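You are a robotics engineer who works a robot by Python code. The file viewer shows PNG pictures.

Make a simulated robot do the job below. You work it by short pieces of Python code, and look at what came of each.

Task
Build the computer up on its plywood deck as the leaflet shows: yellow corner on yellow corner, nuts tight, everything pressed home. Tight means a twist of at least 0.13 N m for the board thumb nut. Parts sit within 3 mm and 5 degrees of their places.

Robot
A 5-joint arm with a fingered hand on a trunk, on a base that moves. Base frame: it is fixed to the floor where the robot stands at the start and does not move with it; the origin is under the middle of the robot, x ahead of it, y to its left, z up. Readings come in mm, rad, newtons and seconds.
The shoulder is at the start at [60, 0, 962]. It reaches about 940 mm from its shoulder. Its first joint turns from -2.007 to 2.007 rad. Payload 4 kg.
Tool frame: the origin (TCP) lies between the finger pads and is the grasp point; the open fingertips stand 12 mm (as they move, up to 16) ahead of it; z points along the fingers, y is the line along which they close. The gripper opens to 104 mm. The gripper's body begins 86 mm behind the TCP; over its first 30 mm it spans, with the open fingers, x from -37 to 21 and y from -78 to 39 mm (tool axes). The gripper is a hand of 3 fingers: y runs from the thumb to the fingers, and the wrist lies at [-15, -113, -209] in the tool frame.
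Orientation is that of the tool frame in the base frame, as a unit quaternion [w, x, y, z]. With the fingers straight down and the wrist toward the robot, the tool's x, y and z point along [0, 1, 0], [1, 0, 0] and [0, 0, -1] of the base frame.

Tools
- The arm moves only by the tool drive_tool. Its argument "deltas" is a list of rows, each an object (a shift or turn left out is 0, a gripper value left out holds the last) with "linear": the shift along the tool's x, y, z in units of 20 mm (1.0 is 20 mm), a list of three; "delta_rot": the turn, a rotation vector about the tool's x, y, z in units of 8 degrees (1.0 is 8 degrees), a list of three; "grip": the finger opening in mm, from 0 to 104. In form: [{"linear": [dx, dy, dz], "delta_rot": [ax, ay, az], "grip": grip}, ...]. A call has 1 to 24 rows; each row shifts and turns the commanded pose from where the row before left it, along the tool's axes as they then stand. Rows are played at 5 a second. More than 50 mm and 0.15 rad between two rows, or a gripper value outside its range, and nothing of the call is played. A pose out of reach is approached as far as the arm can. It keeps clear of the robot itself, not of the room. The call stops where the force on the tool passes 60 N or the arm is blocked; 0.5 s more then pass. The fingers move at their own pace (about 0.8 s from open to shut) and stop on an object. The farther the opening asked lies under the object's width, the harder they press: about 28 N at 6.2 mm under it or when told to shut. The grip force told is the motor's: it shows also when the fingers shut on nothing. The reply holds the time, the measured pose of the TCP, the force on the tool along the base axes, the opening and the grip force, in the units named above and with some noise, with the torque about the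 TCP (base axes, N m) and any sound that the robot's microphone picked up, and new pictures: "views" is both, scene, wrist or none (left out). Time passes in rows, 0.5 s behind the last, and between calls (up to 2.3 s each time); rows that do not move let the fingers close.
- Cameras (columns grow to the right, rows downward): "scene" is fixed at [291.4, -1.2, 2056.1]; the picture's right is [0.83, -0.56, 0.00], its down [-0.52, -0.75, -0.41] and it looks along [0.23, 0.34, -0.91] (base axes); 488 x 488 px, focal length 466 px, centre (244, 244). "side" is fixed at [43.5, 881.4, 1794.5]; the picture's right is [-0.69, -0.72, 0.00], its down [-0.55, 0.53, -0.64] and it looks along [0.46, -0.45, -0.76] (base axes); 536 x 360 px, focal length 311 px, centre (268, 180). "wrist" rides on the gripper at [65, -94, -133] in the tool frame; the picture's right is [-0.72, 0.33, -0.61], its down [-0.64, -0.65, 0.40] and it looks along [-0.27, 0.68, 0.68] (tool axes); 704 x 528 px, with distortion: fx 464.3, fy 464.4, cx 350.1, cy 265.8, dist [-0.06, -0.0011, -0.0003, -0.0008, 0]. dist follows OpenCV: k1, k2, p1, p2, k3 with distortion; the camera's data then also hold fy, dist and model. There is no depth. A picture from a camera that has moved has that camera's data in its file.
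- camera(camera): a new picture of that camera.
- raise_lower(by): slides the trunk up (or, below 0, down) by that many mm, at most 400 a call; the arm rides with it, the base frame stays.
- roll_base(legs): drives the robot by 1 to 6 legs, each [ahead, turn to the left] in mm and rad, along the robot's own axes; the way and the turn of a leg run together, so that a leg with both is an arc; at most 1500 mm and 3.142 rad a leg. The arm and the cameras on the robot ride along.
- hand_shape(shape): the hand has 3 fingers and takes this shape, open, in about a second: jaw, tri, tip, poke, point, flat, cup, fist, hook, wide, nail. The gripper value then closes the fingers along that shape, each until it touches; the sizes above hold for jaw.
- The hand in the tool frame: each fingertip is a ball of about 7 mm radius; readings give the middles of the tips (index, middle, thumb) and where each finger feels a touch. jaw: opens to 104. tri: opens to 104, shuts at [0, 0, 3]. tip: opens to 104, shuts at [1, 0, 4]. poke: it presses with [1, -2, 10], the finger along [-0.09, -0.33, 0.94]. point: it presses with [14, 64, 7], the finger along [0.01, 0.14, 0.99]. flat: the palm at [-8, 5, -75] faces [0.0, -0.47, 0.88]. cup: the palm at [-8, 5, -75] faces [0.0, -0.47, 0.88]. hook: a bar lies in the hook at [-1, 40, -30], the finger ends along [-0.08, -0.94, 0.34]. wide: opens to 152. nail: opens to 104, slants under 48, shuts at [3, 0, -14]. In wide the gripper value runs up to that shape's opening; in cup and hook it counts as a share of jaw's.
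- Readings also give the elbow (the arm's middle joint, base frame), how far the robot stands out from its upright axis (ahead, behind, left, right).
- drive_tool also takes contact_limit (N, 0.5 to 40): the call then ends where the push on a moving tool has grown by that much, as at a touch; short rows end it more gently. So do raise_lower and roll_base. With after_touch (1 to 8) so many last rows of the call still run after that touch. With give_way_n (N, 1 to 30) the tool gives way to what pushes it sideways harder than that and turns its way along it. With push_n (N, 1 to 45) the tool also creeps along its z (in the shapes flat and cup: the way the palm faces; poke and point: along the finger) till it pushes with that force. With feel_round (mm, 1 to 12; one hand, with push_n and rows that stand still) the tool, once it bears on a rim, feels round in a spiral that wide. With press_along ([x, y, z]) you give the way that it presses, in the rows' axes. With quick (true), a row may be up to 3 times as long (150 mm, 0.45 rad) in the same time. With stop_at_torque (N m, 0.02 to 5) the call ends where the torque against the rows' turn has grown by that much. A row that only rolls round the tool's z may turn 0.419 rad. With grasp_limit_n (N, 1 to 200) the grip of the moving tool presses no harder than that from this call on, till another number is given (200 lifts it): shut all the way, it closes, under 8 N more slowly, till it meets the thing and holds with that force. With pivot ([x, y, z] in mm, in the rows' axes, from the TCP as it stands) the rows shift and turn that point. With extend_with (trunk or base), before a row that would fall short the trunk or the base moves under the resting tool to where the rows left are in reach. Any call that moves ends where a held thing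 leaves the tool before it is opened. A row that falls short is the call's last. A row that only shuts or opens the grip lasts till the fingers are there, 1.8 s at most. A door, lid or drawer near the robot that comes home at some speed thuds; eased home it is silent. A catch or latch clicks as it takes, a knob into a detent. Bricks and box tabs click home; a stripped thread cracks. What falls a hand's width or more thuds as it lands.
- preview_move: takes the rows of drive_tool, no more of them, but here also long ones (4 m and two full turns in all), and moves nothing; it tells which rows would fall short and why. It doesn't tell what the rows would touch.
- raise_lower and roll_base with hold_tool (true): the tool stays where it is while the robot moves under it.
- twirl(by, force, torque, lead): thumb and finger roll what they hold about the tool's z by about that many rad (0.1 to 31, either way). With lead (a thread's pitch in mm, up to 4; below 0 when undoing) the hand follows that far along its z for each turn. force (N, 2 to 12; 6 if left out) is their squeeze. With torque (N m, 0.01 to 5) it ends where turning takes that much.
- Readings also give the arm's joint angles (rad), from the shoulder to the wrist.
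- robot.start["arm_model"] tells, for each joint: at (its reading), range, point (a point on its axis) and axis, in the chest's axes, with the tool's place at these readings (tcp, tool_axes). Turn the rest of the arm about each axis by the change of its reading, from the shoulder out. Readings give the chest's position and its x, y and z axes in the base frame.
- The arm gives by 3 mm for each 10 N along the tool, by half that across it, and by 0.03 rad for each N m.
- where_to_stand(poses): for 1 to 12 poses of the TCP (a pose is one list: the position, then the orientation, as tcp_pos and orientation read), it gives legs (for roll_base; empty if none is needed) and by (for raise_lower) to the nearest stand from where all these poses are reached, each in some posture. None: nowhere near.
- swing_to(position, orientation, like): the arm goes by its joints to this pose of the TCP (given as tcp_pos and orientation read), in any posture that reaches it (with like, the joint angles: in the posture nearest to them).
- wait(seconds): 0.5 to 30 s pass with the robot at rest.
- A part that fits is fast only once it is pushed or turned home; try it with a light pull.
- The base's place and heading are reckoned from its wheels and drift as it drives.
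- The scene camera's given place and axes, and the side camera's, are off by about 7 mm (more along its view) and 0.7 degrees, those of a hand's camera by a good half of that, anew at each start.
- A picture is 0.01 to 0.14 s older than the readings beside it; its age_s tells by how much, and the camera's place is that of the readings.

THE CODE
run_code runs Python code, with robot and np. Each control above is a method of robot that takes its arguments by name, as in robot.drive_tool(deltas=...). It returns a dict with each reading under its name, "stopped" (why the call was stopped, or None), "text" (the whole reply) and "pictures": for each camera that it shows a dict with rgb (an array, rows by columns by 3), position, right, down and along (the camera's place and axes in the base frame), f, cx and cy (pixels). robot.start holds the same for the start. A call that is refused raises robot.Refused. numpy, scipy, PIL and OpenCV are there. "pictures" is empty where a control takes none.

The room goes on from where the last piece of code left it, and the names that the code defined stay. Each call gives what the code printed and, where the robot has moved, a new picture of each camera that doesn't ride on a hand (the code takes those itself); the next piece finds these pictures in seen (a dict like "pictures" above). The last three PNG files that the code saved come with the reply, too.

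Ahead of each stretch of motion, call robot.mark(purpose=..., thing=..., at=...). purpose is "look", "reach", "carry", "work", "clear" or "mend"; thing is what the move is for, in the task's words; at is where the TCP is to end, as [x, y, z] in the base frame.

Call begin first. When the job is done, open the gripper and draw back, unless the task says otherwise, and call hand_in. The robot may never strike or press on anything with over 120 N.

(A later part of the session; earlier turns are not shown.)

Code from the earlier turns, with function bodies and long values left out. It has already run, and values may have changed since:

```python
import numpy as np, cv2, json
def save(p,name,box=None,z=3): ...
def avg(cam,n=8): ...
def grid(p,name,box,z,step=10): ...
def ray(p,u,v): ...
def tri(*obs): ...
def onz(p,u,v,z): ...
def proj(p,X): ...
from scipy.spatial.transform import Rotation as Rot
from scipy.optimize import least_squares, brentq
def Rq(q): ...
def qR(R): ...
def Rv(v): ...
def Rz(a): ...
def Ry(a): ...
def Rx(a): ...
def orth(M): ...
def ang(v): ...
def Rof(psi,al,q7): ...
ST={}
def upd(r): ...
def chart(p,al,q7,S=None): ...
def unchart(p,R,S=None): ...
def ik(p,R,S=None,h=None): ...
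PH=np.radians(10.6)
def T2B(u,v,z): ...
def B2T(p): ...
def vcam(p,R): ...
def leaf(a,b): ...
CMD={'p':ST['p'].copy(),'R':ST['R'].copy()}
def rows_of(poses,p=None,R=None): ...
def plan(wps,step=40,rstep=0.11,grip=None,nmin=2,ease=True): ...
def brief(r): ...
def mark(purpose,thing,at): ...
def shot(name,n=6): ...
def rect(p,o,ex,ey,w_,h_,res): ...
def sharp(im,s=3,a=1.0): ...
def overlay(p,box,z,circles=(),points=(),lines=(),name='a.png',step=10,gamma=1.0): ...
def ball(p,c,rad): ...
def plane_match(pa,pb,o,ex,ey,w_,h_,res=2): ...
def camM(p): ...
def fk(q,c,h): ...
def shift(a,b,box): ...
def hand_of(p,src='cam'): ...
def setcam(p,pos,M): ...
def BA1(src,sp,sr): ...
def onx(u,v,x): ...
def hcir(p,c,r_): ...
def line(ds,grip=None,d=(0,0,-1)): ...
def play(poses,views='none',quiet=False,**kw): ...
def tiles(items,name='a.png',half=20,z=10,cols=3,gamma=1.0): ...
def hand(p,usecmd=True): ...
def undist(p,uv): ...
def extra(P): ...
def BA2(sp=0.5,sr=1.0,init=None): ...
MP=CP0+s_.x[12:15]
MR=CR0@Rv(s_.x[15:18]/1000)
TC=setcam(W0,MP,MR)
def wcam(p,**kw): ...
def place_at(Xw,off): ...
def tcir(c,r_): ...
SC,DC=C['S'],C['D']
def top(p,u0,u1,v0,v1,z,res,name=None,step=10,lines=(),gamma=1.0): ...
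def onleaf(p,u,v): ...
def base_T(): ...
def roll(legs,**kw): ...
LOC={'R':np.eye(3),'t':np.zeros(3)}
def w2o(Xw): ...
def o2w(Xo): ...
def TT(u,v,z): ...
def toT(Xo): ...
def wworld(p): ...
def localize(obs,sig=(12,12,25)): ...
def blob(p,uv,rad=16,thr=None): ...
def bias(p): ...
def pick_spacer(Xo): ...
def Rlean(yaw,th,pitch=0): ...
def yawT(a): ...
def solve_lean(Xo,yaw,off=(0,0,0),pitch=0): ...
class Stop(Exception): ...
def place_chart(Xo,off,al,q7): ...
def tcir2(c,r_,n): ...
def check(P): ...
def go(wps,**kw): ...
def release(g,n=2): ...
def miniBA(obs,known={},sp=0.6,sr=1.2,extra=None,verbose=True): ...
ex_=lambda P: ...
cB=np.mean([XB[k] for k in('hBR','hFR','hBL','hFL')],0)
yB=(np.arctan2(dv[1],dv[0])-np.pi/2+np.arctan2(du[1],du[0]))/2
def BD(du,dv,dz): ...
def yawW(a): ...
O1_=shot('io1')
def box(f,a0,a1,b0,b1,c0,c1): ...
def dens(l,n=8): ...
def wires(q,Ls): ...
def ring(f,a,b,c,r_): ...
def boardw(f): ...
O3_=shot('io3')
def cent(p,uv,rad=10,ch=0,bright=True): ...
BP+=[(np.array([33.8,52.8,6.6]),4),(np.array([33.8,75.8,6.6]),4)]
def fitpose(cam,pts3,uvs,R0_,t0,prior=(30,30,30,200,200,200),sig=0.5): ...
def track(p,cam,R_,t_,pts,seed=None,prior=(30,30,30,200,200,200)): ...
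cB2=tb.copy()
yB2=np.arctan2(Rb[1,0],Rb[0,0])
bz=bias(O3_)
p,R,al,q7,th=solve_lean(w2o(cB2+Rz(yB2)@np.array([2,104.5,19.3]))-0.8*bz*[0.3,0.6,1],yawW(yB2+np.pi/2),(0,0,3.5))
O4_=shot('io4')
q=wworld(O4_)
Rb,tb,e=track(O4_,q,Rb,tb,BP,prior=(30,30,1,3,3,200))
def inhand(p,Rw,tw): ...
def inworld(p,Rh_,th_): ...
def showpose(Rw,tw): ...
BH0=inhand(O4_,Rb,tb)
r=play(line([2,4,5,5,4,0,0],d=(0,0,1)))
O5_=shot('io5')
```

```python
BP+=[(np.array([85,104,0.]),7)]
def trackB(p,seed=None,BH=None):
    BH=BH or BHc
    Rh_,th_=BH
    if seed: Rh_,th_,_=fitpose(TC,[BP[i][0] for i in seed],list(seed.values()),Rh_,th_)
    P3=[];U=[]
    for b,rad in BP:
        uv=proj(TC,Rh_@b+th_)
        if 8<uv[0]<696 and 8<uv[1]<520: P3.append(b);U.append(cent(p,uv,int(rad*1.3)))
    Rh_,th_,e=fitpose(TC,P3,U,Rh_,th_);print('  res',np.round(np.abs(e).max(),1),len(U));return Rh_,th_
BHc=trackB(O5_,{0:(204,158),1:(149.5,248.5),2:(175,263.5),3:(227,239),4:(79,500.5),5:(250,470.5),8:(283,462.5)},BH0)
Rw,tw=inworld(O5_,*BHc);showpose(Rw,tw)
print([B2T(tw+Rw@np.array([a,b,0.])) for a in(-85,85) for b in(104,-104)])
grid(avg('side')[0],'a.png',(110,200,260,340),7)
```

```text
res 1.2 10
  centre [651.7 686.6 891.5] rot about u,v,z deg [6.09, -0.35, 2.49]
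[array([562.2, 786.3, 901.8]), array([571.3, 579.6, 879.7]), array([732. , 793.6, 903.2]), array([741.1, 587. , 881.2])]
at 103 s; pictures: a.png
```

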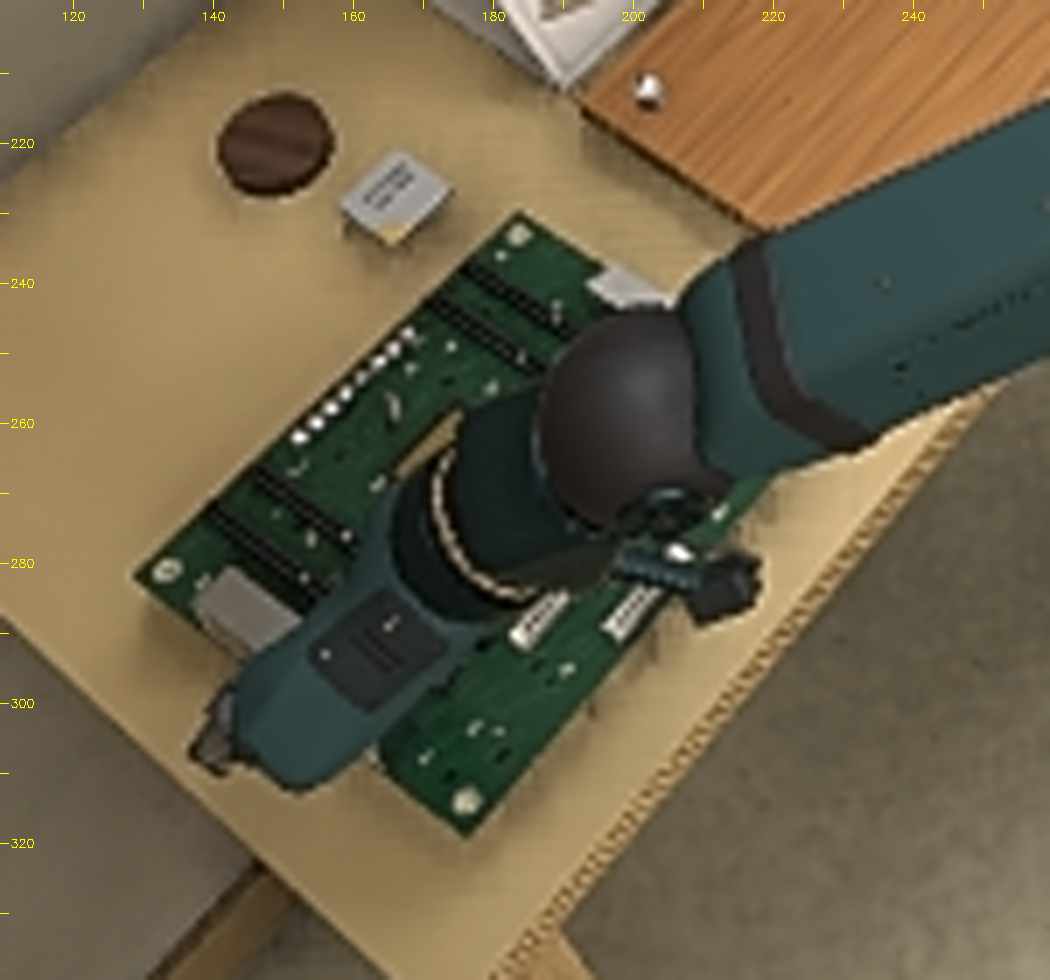

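```python
def level_pose(Xo,BH,ref,S=None,tilt=np.eye(3)):
    "hand pose that holds the thing level with its point ref at Xo; the yaw is what the arm allows"
    Rh_,th_=BH
    def mk(y):
        R=Rz(y)@tilt@Rh_.T;return Xo-R@(th_+Rh_@np.array(ref,float)),R
    y0=np.arctan2((ST['R']@Rh_)[1,0],(ST['R']@Rh_)[0,0])
    y=least_squares(lambda y:[unchart(*mk(y[0]),S)[2]],[y0]).x[0];p,R=mk(y);al,q7,_,_=unchart(p,R,S);return p,R,al,q7,y
p,R,al,q7,y=level_pose(TT(647,790,928),BHc,(0,104,0));print(np.degrees(y-yawT(0)),toT(p))
r=go([(p,al,q7)],step=6,rstep=0.025)
r=play(line([0,0]));print(r['fingertips'])
O6_=shot('io6');BHc=trackB(O6_);Rw,tw=inworld(O6_,*BHc);showpose(Rw,tw)
overlay(O6_,(0,0,704,528),1.5,step=20,lines=wires(TC,boardw(lambda a,b,c:BHc[1]+BHc[0]@np.array([a,b,c],float))),gamma=0.7)
```

```text
6.109862461644663 [648.  794.7 950.9]
time_s=105.5 | stopped=None | force=[0.0, -0.3, -4.3] | moment=[0.33, 0.09, 0.0] | finger_gap=10.0 | grip_force=27.9 | tcpT [653.3 797.1 949.9]
   > touch: [[10.1, 7.6, 4.6], [-8.1, 5.1, 3.3], [0.9, -13.3, 3.1]]
   off cmd [ 0.3 -1.2 -1. ] [-0.0, -0.001, -0.001]
time_s=106.0 | stopped=None | force=[0.0, -0.4, -3.4] | moment=[0.32, 0.09, 0.02] | finger_gap=10.0 | grip_force=28.0 | tcpT [653.1 797.3 949.9]
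   > mean force: [-0.44, -0.03, -4.19]
   > touch: [[8.9, 6.6, 4.1], [-7.9, 5.5, 4.4], [-0.1, -14.2, 1.6]]
   off cmd [ 0.1 -1.1 -1. ] [-0.0, -0.001, -0.001]
[[9.5, 11.2, 3.6], [-8.4, 9.7, 3.1], [1.2, -19.1, 2.9]]
  res 2.9 10
  centre [660.2 687.7 921.3] rot about u,v,z deg [3.34, -0.95, 6.76]
at 106 s; pictures: scene, side, a.png
```

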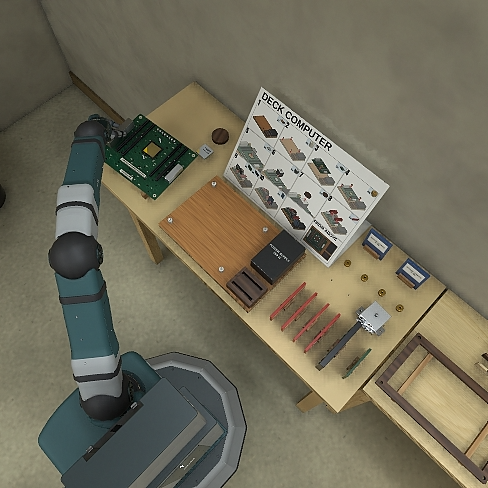

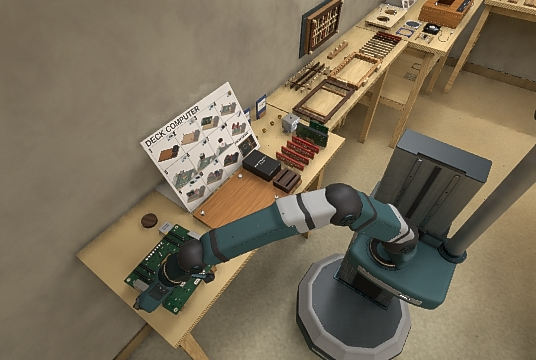

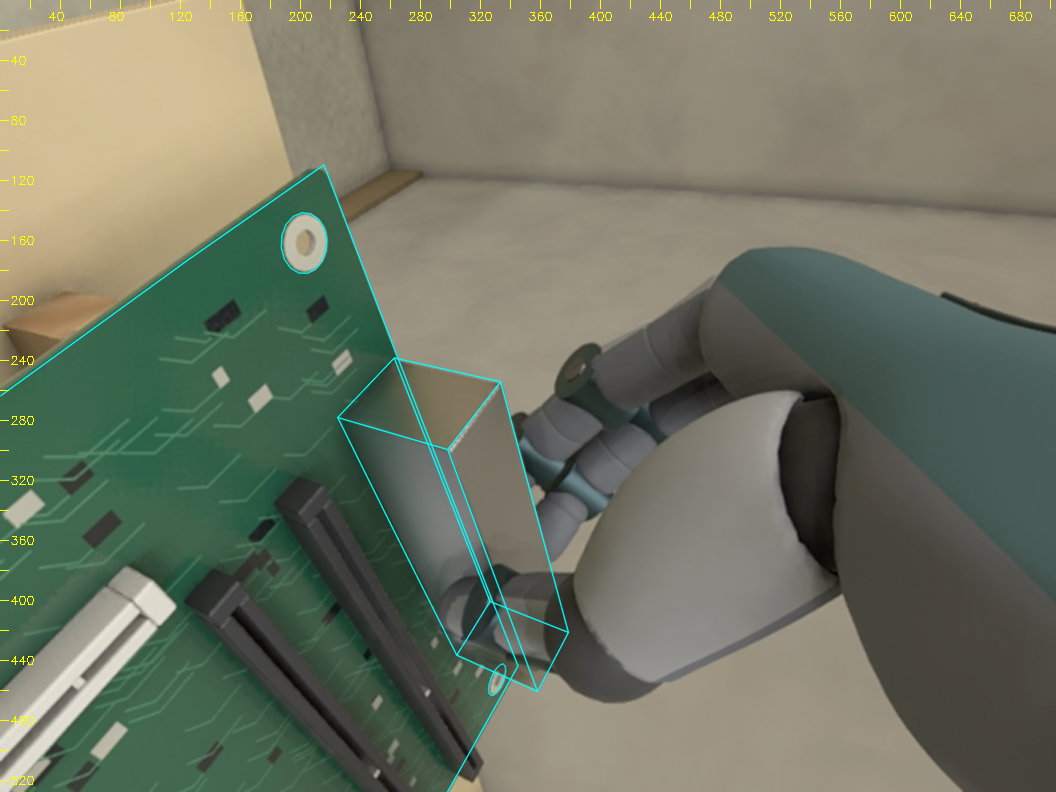

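```python
ST4=np.array([T2B(740.2,288.1,0),T2B(742.2,495.8,0),T2B(572.5,497.3,0),T2B(570.7,289.5,0)]);cD=ST4.mean(0)+[0,0,881.5];yD=PH+np.radians(-0.5)
def DK(du,dv,dz): return cD+Rz(yD)@np.array([du,dv,dz],float)
def shift_for(p,R):
    "how far the base must roll straight so that the pose is on the arm's reach"
    hd=Rz(ST['h'])@[1,0,0.];return least_squares(lambda s:[1000*unchart(p,R,ST['S']+s[0]*hd)[2]],[0.]).x[0]
def pose_for(Xo,yaw,BH,ref,tilt=np.eye(3)):
    R=Rz(yaw)@tilt@BH[0].T;return Xo-R@(BH[1]+BH[0]@np.array(ref,float)),R
p,R,al,q7,y=level_pose(TT(640,780,934),BHc,(0,104,0));print(np.degrees(y-yawT(0)))
r=go([(p,al,q7)],step=8,rstep=0.025)
O7_=shot('io7');BHc=trackB(O7_);Rw,tw=inworld(O7_,*BHc);showpose(Rw,tw)
s=shift_for(*pose_for(w2o(DK(0,0,30)),yawW(yD),BHc,(0,0,0)));print(s)
r=roll([[s,0]])
O8_=shot('io8');O8_['LOC']=(LOC['R'].copy(),LOC['t'].copy());BHc=trackB(O8_);Rw,tw=inworld(O8_,*BHc);showpose(Rw,tw)
overlay(O8_,(0,0,704,528),1.5,step=20,lines=wires(TC,boardw(lambda a,b,c:BHc[1]+BHc[0]@np.array([a,b,c],float))),gamma=0.7)
```

```text
8.414804840043553
time_s=107.1 | stopped=None | force=[-1.2, 0.5, -4.7] | moment=[0.34, 0.11, -0.01] | finger_gap=8.9 | grip_force=28.0 | tcpT [643.5 787.8 953.8]
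   > touch: [[10.1, 6.2, 4.7], [-7.9, 6.0, 3.9], [-0.7, -14.1, 2.3]]
   off cmd [-1.4 -1.  -2.4] [-0.002, -0.0, 0.001]
  res 2.6 10
  centre [654.4 676.7 933.5] rot about u,v,z deg [-1.59, 1.58, 9.18]
-134.814956750027
time_s=108.6 | stopped=None | force=[1.0, -0.1, -4.3] | moment=[0.33, 0.13, 0.02] | finger_gap=8.9 | grip_force=28.7 | tcpT [646.7 649.4 955.3]
   > touch: [[9.3, 6.5, 4.8], [-8.0, 6.0, 4.4], [0.4, -13.1, 1.9]]
   base [165.5  43.2  90.1] shoulder [165.4 103.2 962.1] odo [151.6, 71.4, 1.757] stands [660.0, 286.0, 326.0, 502.0] off cmd [-0.1 -0.6 -1. ] [0.004, -0.003, -0.0]
  res 2.7 10
  centre [659.1 538.5 936.1] rot about u,v,z deg [-1.61, 1.43, 9.57]
at 109 s; pictures: scene, side, a.png
```

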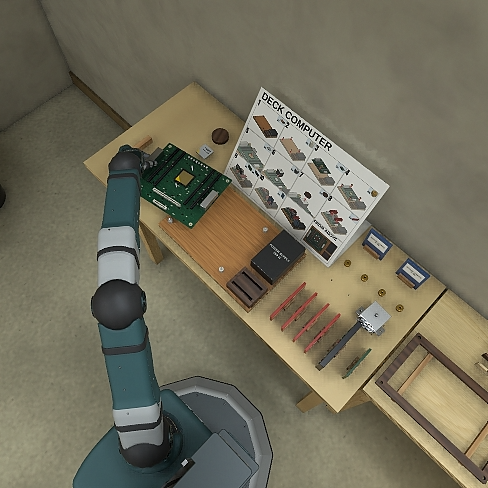

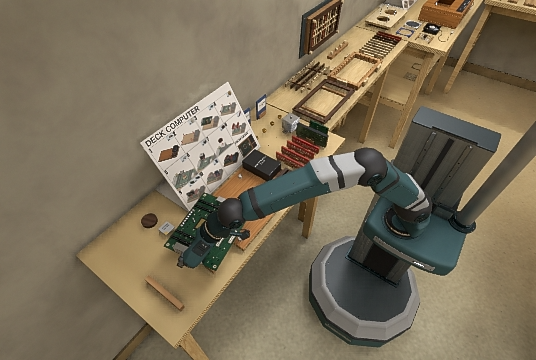

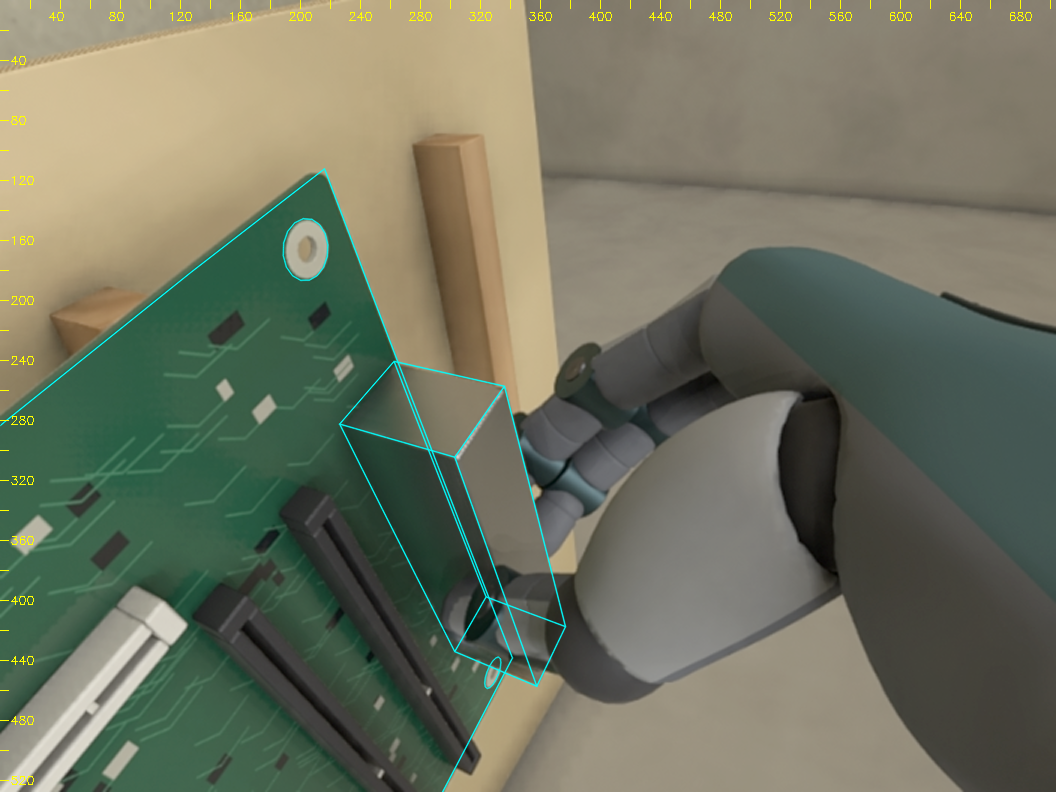

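```python
BP=BP[:9]
BHc=trackB(O8_)
p,R,al,q7,y=level_pose(w2o(DK(0,0,46)),BHc,(0,0,0));print(np.degrees(y-yawW(yD)))
r=go([(p,al,q7)],step=20,rstep=0.04)
O9_=shot('io9');O9_['LOC']=(LOC['R'].copy(),LOC['t'].copy());BHc=trackB(O9_);Rw,tw=inworld(O9_,*BHc);showpose(Rw,tw)
def deckw(): return box(DK,-114.5,114.5,-235,124.7,0,0)[:1]+[ring(DK,a,b,c,6.5) for a in(-85,85) for b in(-104,104) for c in(0,12)]
overlay(O9_,(0,0,704,528),2,step=20,lines=wires(wworld(O9_),deckw()),gamma=0.7)
S1_=setcam(avg('scene')[0],SC['position'],camM(SC));D1_=setcam(avg('side')[0],DC['position'],camM(DC))
fb=lambda a,b,c:tw+Rw@np.array([a,b,c],float)
overlay(S1_,(140,160,290,290),8,lines=wires(S1_,boardw(fb)[-4:]),name='b.png')
overlay(D1_,(180,150,310,260),8,lines=wires(D1_,boardw(fb)[-4:]),name='c.png')
```

```text
res 0.6 9
0.8104854590647098
time_s=110.6 | stopped=None | force=[0.4, -0.6, -4.4] | moment=[0.37, 0.02, 0.03] | finger_gap=9.0 | grip_force=27.9 | tcpT [656.9 508.  949. ]
   > touch: [[7.4, 6.7, 4.8], [-7.5, 6.7, 4.7], [-1.0, -14.3, 2.0]]
   off cmd [-4.1  2.5 -0.6] [-0.001, -0.0, 0.007]
  res 0.6 9
  centre [652.7 396.4 923.5] rot about u,v,z deg [1.38, -0.25, -0.12]
at 111 s; pictures: scene, side, a.png, b.png, c.png
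```

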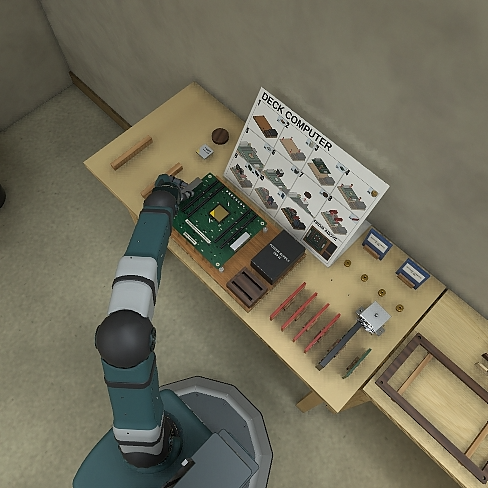

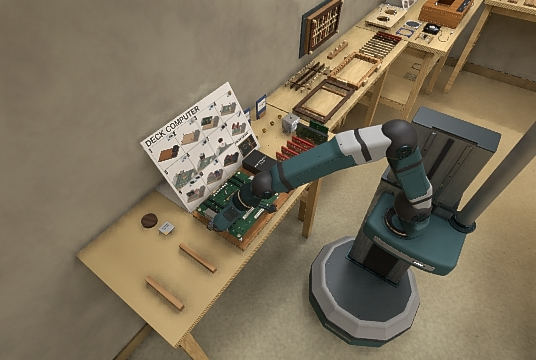

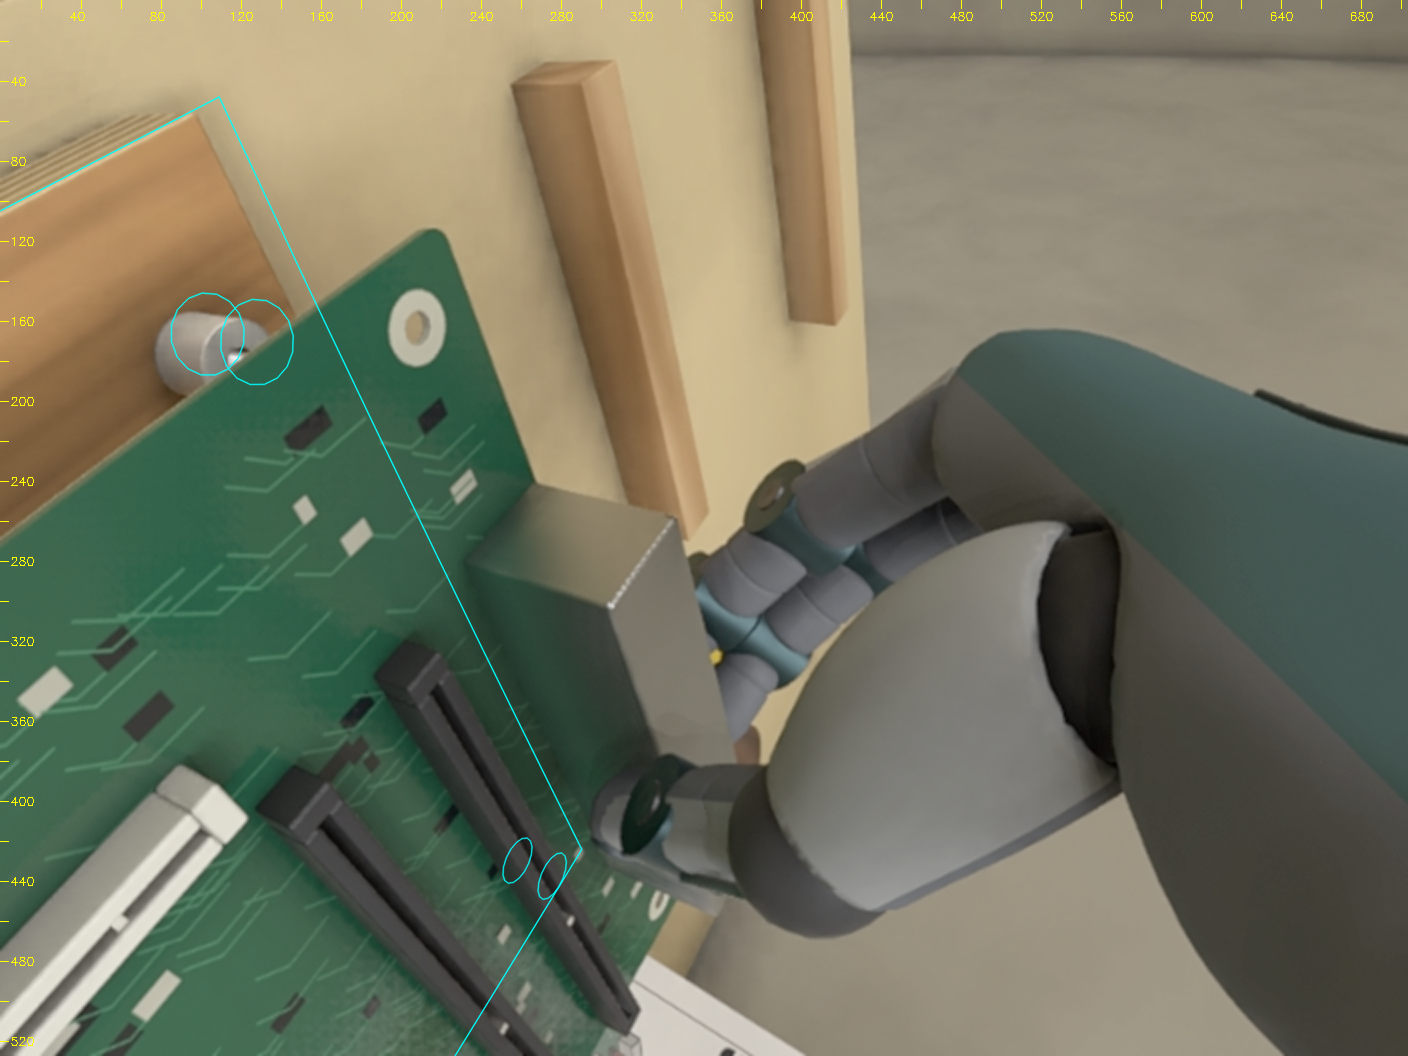

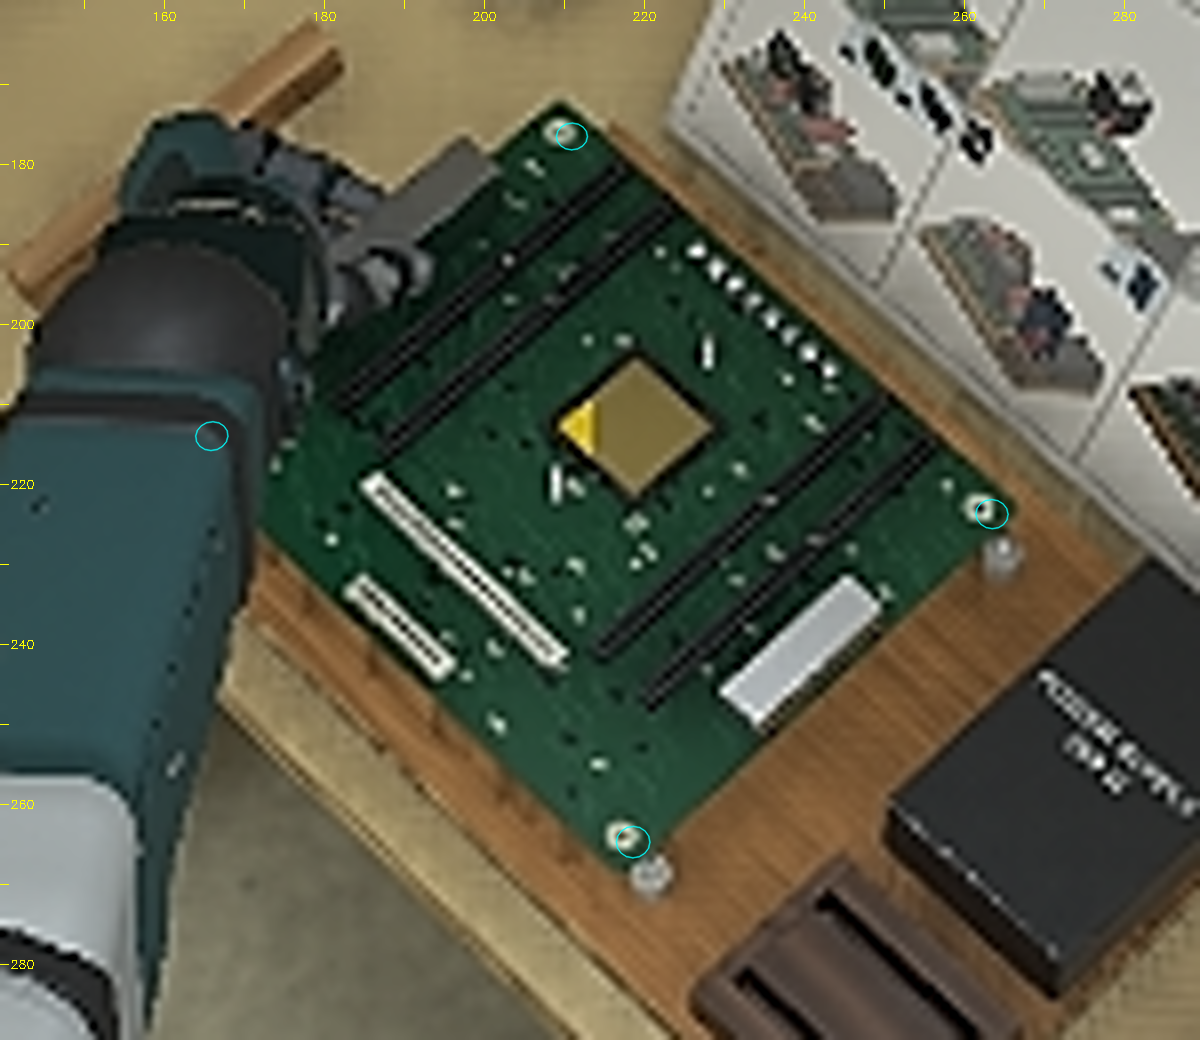

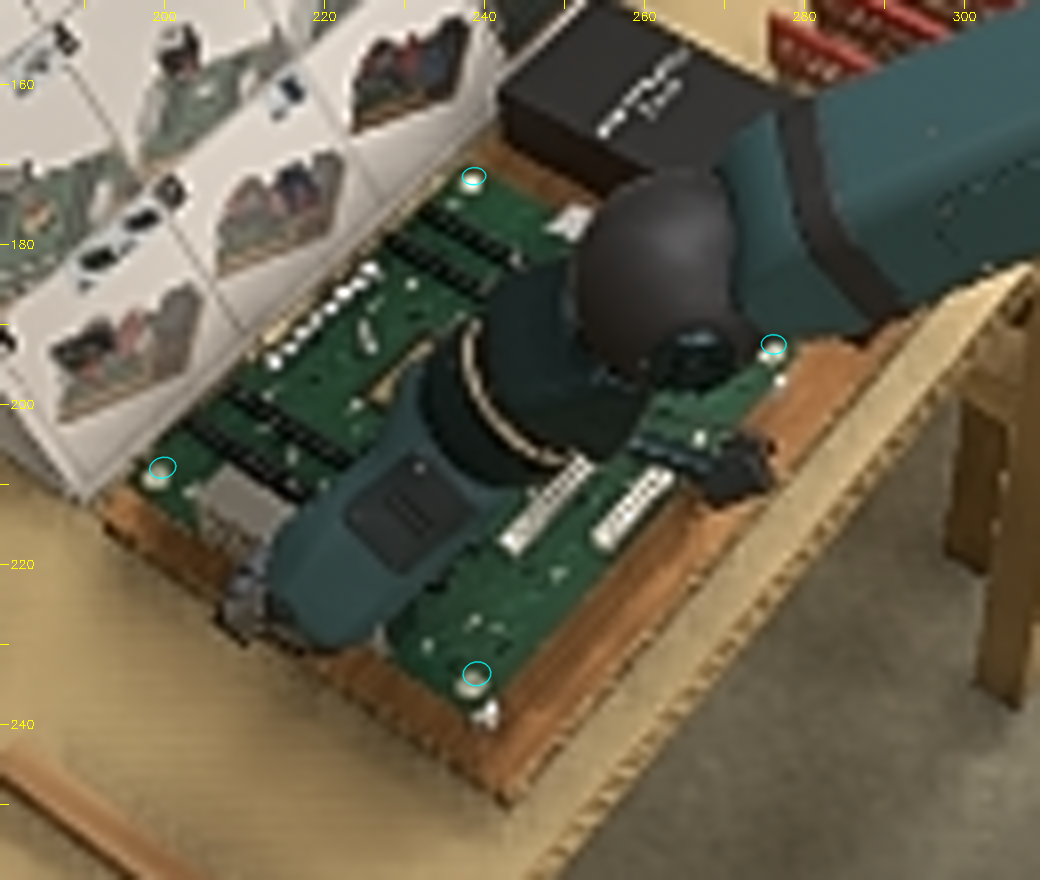

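```python
r=upd(robot.wait(seconds=0.5));print(ST['p']-CMD['p'],np.round(Rot.from_matrix(ST['R']@CMD['R'].T).as_rotvec(),3).tolist(),np.round(ST['q'],3).tolist(),np.round(ik(CMD['p'],CMD['R']),3).tolist(),r['robot x, y, heading'],r['chest position'])
O9_=shot('io9');O9_['LOC']=(LOC['R'].copy(),LOC['t'].copy());BHc=trackB(O9_)
S1_=setcam(avg('scene')[0],SC['position'],camM(SC));D1_=setcam(avg('side')[0],DC['position'],camM(DC))
overlay(O9_,(0,40,160,210),7,gamma=0.8)
def ringc(p,uv): return cent(p,uv,4)
for nm,cam,uvs in [('S',S1_,[(209.3,175.8),(261.8,222.8),(217.2,264),(264.7,229),(220.8,268.8)]),('D',D1_,[(199,208.6),(238.2,172.3),(275.8,193.5),(238.3,235)])]: print(nm,[np.round(ringc(cam,u),2).tolist() for u in uvs])
print('S0',[np.round(ringc(SC,u),2).tolist() for u in [(101.3,159.6),(145,127),(190,167.8),(146.2,203)]],proj(SC,[BD(-85,104,0),BD(85,104,0),BD(85,-104,0),BD(-85,-104,0)]).tolist())
print('studs pred',proj(SC,[DK(85,-104,12),DK(-85,-104,12),DK(85,-104,6),DK(-85,-104,6)]).tolist())
```

```text
[-3.9  2.7 -0.8] [-0.002, 0.002, 0.005] [0.848, 0.36, 0.0, 1.707, 0.0, 0.25, -1.087] [0.853, 0.359, 1.708, 0.249, -1.09, 0.001] [151.6, 71.6, 1.757] [154.6, 73.3, 962.1]
  res 0.7 9
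S [[209.76, 176.09], [262.03, 223.28], [217.34, 264.18], [265.19, 229.0], [221.04, 269.31]]
D [[199.5, 208.92], [238.63, 172.39], [276.19, 193.6], [238.89, 234.84]]
S0 [[101.36, 159.73], [144.96, 124.06], [190.11, 167.87], [146.3, 202.92]] [[101.84388780821013, 159.22851365288807], [145.46503884196244, 127.04254625816183], [190.54934956992258, 167.4825127628324], [146.71248364954195, 202.57520354431688]]
studs pred [[264.8538612351943, 228.50867603761876], [220.65691986798834, 268.4940953784678], [264.74193481359043, 229.44330672516207], [220.73383171883683, 269.29098474821205]]
at 111 s; pictures: scene, side, a.png
```

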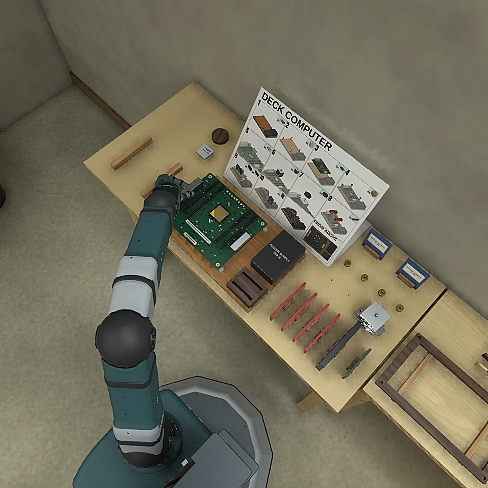

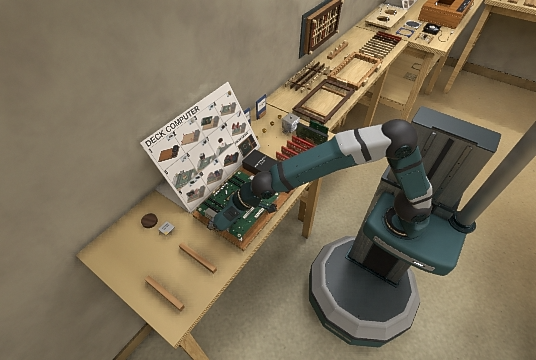

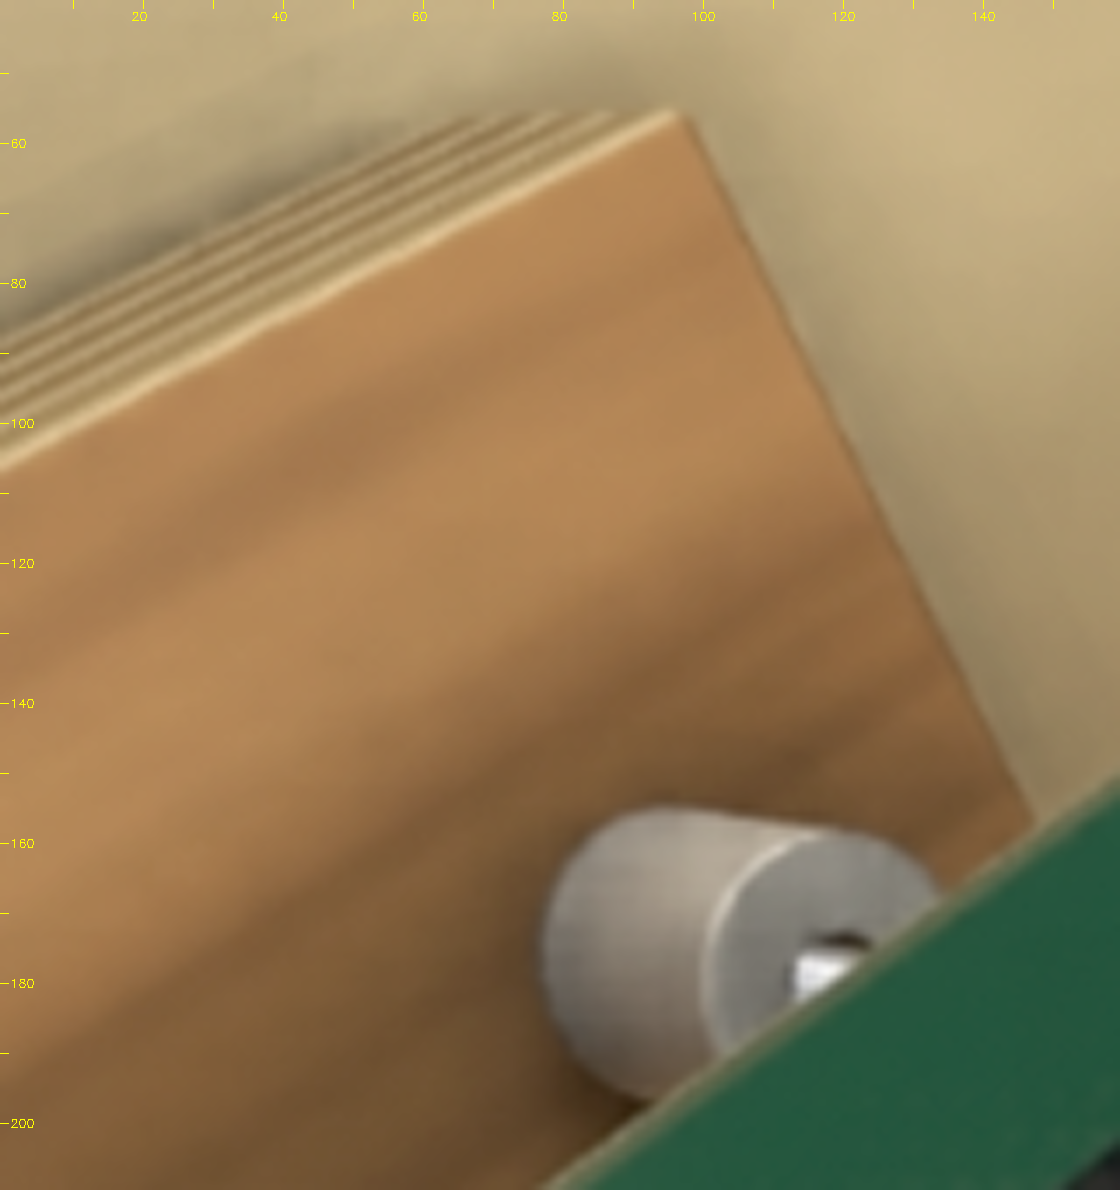

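```python
HB=[(-85,104),(85,104),(85,-104),(-85,-104)]
def ringfit(cam,Xw):
    "centre of a white ring, by template matching round the predicted place"
    best=None;uv0=proj(cam,Xw);g=cam['rgb'][...,0].astype(np.float32)
    t=np.linspace(0,2*np.pi,24,endpoint=False);circ=lambda r_:proj(cam,Xw+r_*np.c_[np.cos(t),np.sin(t),0*t])-uv0
    a,b=circ(4.1),circ(8.3)
    from scipy.ndimage import map_coordinates as mc
    dx,dy=np.meshgrid(np.arange(-2.5,2.51,0.05),np.arange(-2.5,2.51,0.05));c=uv0+np.c_[dx.ravel(),dy.ravel()]
    val=lambda o_:mc(g,[(c[:,1:]+o_[:,1]).ravel(),(c[:,:1]+o_[:,0]).ravel()],order=3).reshape(len(c),-1)
    sc=val(a).mean(1)-np.median(val(b),1);return c[np.argmax(sc)]
bS=np.mean([ringfit(SC,BD(*h,0))-proj(SC,BD(*h,0)) for h in HB],0);bD=np.array([ringfit(DC,BD(*h,0))-proj(DC,BD(*h,0)) for h in HB]);print(np.round(bS,2).tolist(),np.round(bD,2).tolist());bD=bD.mean(0)
def solve_board(p,BH,wobs,wedges,S_,D_,useS=(1,2,3),useD=(0,1,2,3)):
    q=wworld(p);Rh=camM(q)@MR.T;ph=q['position']-Rh@MP
    def mk(x):
        R=Rv(x[3:6]/1000)@Rh;pp=ph+x[:3];return setcam(q,pp+R@MP,R@MR),Rv(x[9:12]/1000)@R@BH[0],pp+R@(BH[1]+BH[0]@np.array([-40,80,0.]))+x[6:9]-Rv(x[9:12]/1000)@R@BH[0]@np.array([-40,80,0.]),R,pp
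    fo=[]
    def f(x):
        cam,Rw,tw,_,_=mk(x);r=[x[:3]/[6,6,0.8],x[3:6]/[1.5,1.5,8],x[6:9]/0.2,x[9:12]/3]
        r+=[(proj(cam,Xw)-uv)/s for Xw,uv,s in wobs]
        for a,b,uv in wedges:
            Y=onz(cam,*uv,a[2]);r.append([np.cross((b-a)/np.linalg.norm(b-a),Y-a)[2]/0.5])
        r+=[(proj(c,tw+Rw@np.array([*HB[i],0.]))-uv)/s for c,i,uv,s in fo];return np.hstack(r)
    x=least_squares(f,np.zeros(12),loss='soft_l1').x;_,Rw,tw,_,_=mk(x)
    for c,use,b,s in((S_,useS,bS,0.25),(D_,useD,bD,0.35)):
        for i in use: fo.append((c,i,ringfit(c,tw+Rw@np.array([*HB[i],0.]))-b,s))
    showpose(Rw,tw);s=least_squares(f,x,loss='soft_l1');cam,Rw,tw,R,pp=mk(s.x);showpose(Rw,tw);print('  x',s.x,'res',s.fun[12:])
    print('  holes - studs',[Rz(-yD)@(tw+Rw@np.array([*h,0.])-DK(*h,13.6)) for h in HB]);return Rw,tw,R,pp
Rw,tw,Rh,ph=solve_board(O9_,BHc,[(DK(-85,104,12),(119.4,180.3),1.0),(DK(-114.5,124.7,0),(96.7,56),1.5)],[(DK(-114.5,124.7,0),DK(-114.5,-235,0),(0,106.7)),(DK(-114.5,124.7,0),DK(114.5,124.7,0),(147,156.5))],S1_,D1_)
```

```text
[-0.44, 0.45] [[0.5, 0.2], [0.7, 0.15], [0.4, 0.15], [0.5, 0.3]]
  centre [651.8 400.7 923.2] rot about u,v,z deg [1.46, -0.26, -0.46]
  centre [652.3 400.5 923.8] rot about u,v,z deg [1.43, -0.28, -0.16]
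  x [-1.5  3.8  0.7  0.1  0.3  1.1  0.2 -0.1  0.  -0.4 -0.6  1.1] res [-0.8 -0.6  1.3 -0.5  0.1 -0.7 -1.   0.2 -0.6  0.1 -1.5  0.   0.2 -0.1 -0.   0.4 -0.6  0.1  0.2  0.4]
  holes - studs [array([-4.7,  7.3, 30.9]), array([-4.7,  8.3, 31.7]), array([-3.5,  8.3, 26.5]), array([-3.5,  7.4, 25.7])]
at 111 s; pictures: none, as the robot has not moved
```

```python
def reloc(p,Rh,ph):
    "set the world-to-odometry link from a solved hand pose"
    hp,hR=hand(p);M=hR@Rh.T;a=np.arctan2(M[1,0]-M[0,1],M[0,0]+M[1,1]);LOC['R']=Rz(a);LOC['t']=(hp-LOC['R']@ph)*[1,1,0];p['LOC']=(LOC['R'].copy(),LOC['t'].copy())
def step_to(Rh,ph,Rw,tw,Xw,yaw,ref=(0,0,0),free=(1,0,0),tilt=(0,0,0)):
    "command (p,al,q7) that brings the held thing's point ref to Xw at that yaw; the misfit goes into a tilt about the free axis (thing's frame)"
    BH=(Rh.T@Rw,Rh.T@(tw-ph));Sw=o2w(ST['S'])
    def mk(a):
        R=Rz(yaw)@Rv(a*np.array(free,float)+np.array(tilt,float))@BH[0].T;return Xw-R@(BH[1]+BH[0]@np.array(ref,float)),R
    al0,q0,off0,_=unchart(ph,Rh,Sw)
    a=least_squares(lambda a:[unchart(*mk(a[0]),Sw)[2]-off0],[0.]).x[0];p,R=mk(a);al1,q1,_,_=unchart(p,R,Sw);alc,qc,_,_=unchart(CMD['p'],CMD['R'])
    print('  tilt deg',round(np.degrees(a),2),'off',round(off0,4),'move',B2T(p-ph))
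    return CMD['p']+LOC['R']@(p-ph),alc+al1-al0,qc+q1-q0
reloc(O9_,Rh,ph)
wp=step_to(Rh,ph,Rw,tw,DK(0,0,31),yD)
r=go([wp],step=6,rstep=0.02)
def look_board(name):
    global BHc,S1_,D1_
    p=shot(name);p['LOC']=(LOC['R'].copy(),LOC['t'].copy());BHc=trackB(p)
    S1_=setcam(avg('scene')[0],SC['position'],camM(SC));D1_=setcam(avg('side')[0],DC['position'],camM(DC));return p
P1_=look_board('io10');overlay(P1_,(40,20,260,220),5,lines=wires(wworld(P1_),deckw()),gamma=0.8)
```

```text
tilt deg 0.57 off 0.0008 move [  4.8  -7.5 -12.9]
time_s=112.3 | stopped=None | force=[-0.1, -0.6, -4.7] | moment=[0.33, 0.05, 0.03] | finger_gap=9.0 | grip_force=27.8 | tcpT [662.6 500.3 936. ]
   > touch: [[8.9, 7.8, 5.0], [-8.1, 5.6, 5.8], [-0.6, -14.2, 2.2]]
   off cmd [-3.   2.5 -0.7] [0.007, -0.001, 0.006]
  res 0.7 9
at 112 s; pictures: scene, side, a.png
```

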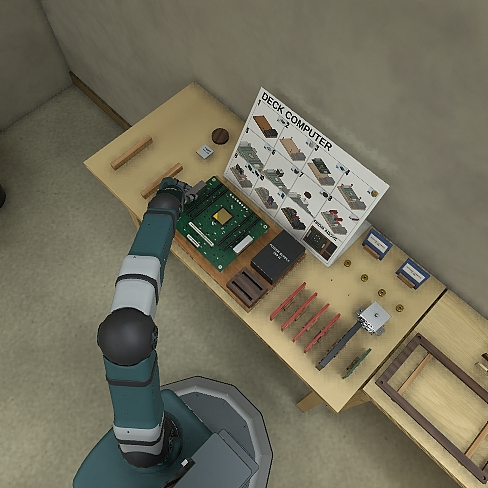

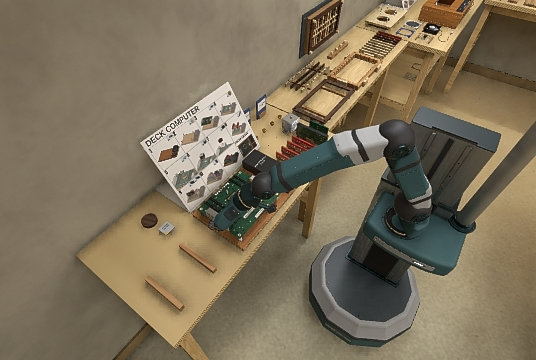

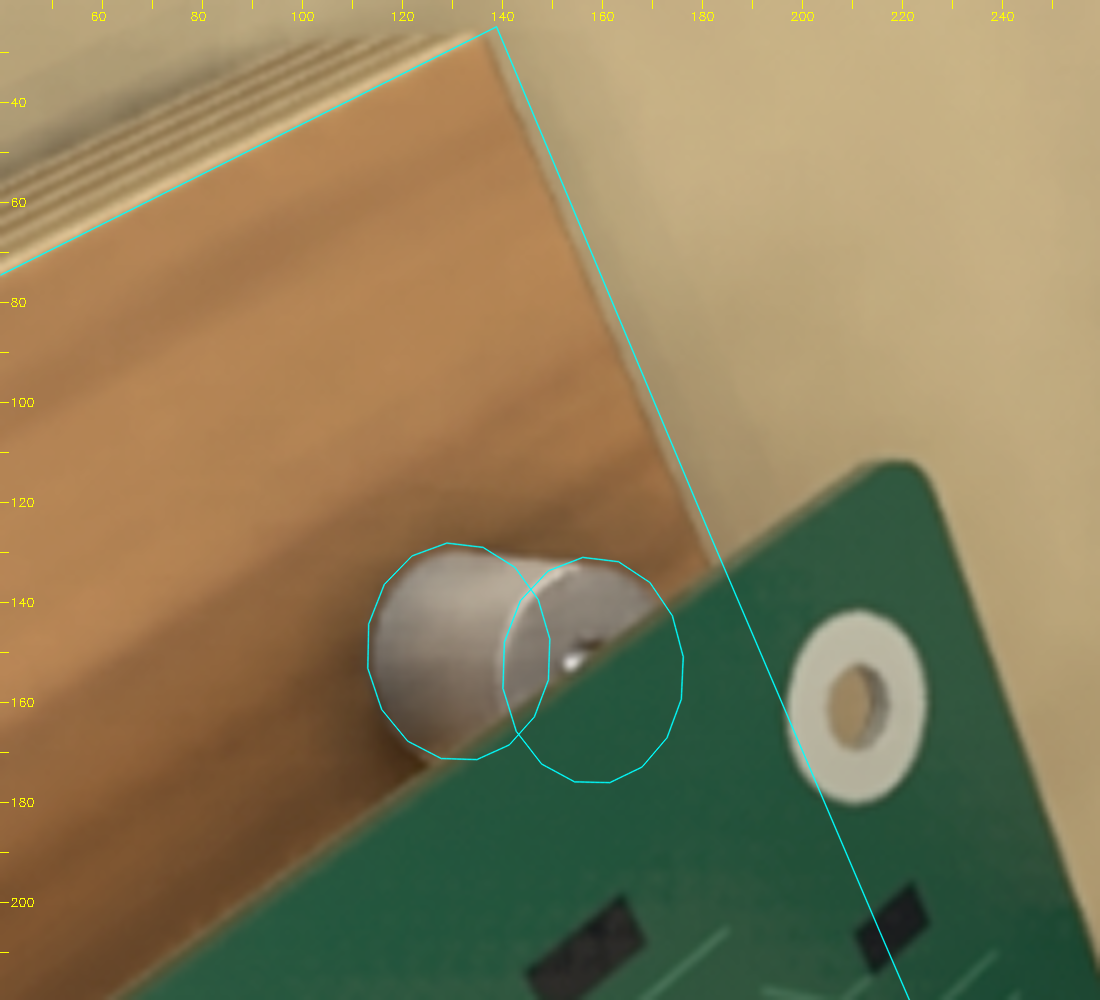

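```python
Rw,tw,Rh,ph=solve_board(P1_,BHc,[(DK(-85,104,12),(158,155),1.0),(DK(-114.5,124.2,0),(136.5,26),1.5)],[(DK(-114.5,124.7,0),DK(-114.5,-235,0),(40,75)),(DK(-114.5,124.2,0),DK(114.5,124.2,0),(182.3,132))],S1_,D1_)
overlay(S1_,(160,165,280,280),8,lines=wires(S1_,boardw(lambda a,b,c:tw+Rw@np.array([a,b,c],float))[-4:]),name='b.png')
```

```text
centre [655.6 392.8 912.4] rot about u,v,z deg [0.54, -0.24, -1.12]
  centre [656.2 392.8 912.9] rot about u,v,z deg [0.5, -0.28, -0.87]
  x [-0.1  0.2  0.3 -0.1 -0.1  2.   0.1 -0.   0.  -0.4 -0.9  0.5] res [ 0.  -0.8  0.4 -0.   0.7  0.4 -1.   0.4 -0.2  0.3 -0.2  0.   0.6  0.3 -0.5  0.5 -0.1  0.4  0.7  0.1]
  holes - studs [array([ 0.5,  0.7, 18.3]), array([ 0.5, -0.4, 19.1]), array([-0.9, -0.4, 17.3]), array([-0.9,  0.7, 16.5])]
at 112 s; pictures: b.png
```

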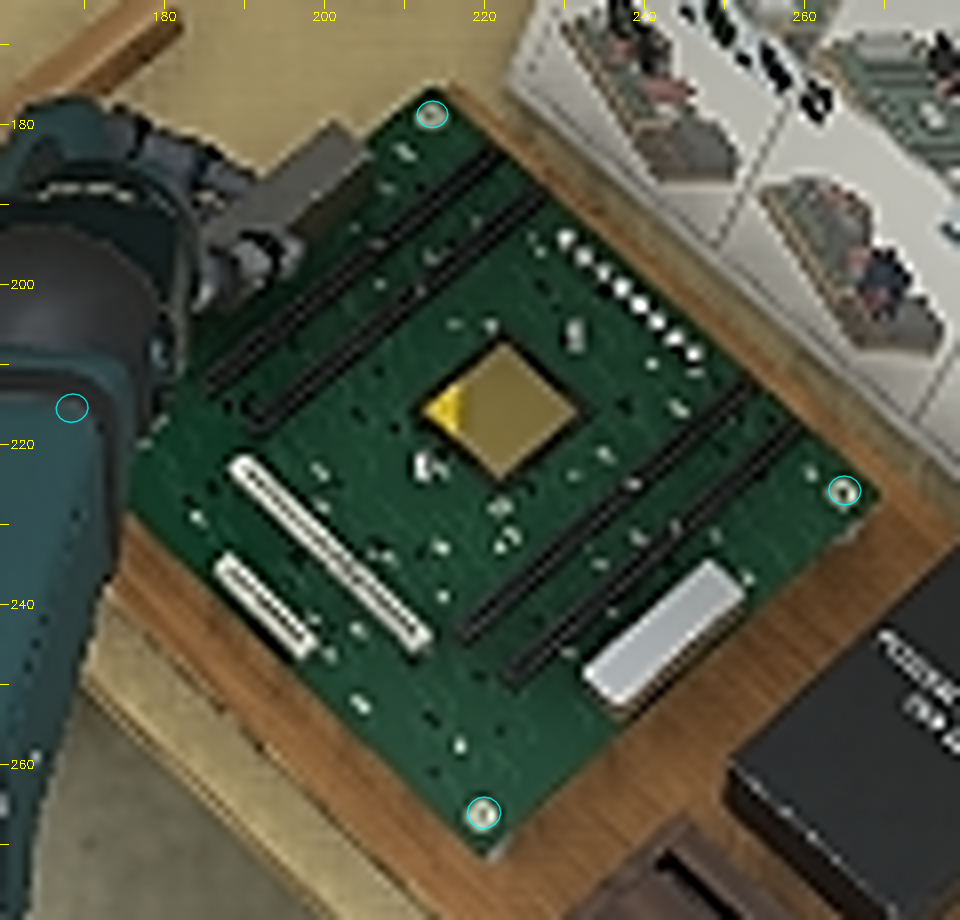

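```python
reloc(P1_,Rh,ph)
wp=step_to(Rh,ph,Rw,tw,DK(0,0,28),yD)
R=chart(*wp)[0];p1=wp[0].copy();P=[(p1.copy(),R,None)]
for s in [1,1,1,1,1,1,1,1.5,1.5,1.5,1.5,1,1,1,1,1]: p1=p1-[0,0,s];P.append((p1.copy(),R,None))
r=play(P,contact_limit=4.5)
P2_=look_board('io11');Rw,tw=inworld(P2_,*BHc);showpose(Rw,tw);print([Rz(-yD)@(tw+Rw@np.array([*h,0.])-DK(*h,13.6)) for h in HB])
overlay(P2_,(0,0,704,528),2,step=20,gamma=0.8);overlay(S1_,(160,165,280,280),8,name='b.png')
```

```text
tilt deg -0.2 off 0.0025 move [-0.4  0.1 -4.7]
time_s=114.6 | stopped=stopped in row 9: the force on the tool changed by as much as was asked; the commanded pose now lies on the row's line, as far along as the tool got | force=[0.4, -1.3, -3.5] | moment=[0.3, 0.1, -0.01] | finger_gap=9.8 | grip_force=28.1 | tcpT [663.1 501.3 928.1]
   > touch: [[8.5, 8.4, 5.6], [-9.3, 5.3, 4.9], [-1.0, -12.6, 1.9]]
   > stopped in row 9: the force on the tool changed by as much as was asked; the commanded pose now lies on the row's line, as far along as the tool got
   off cmd [-2.3  3.5  0. ] [-0.0, -0.001, 0.007]
  res 0.6 9
  centre [655.6 393.9 906.3] rot about u,v,z deg [-0.44, 0.25, -1.11]
[array([ 0.3,  2.2, 10.7]), array([ 0.3,  0.3, 10. ]), array([-2. ,  0.4, 11.6]), array([-2. ,  2.2, 12.4])]
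at 115 s; pictures: scene, side, a.png, b.png
```

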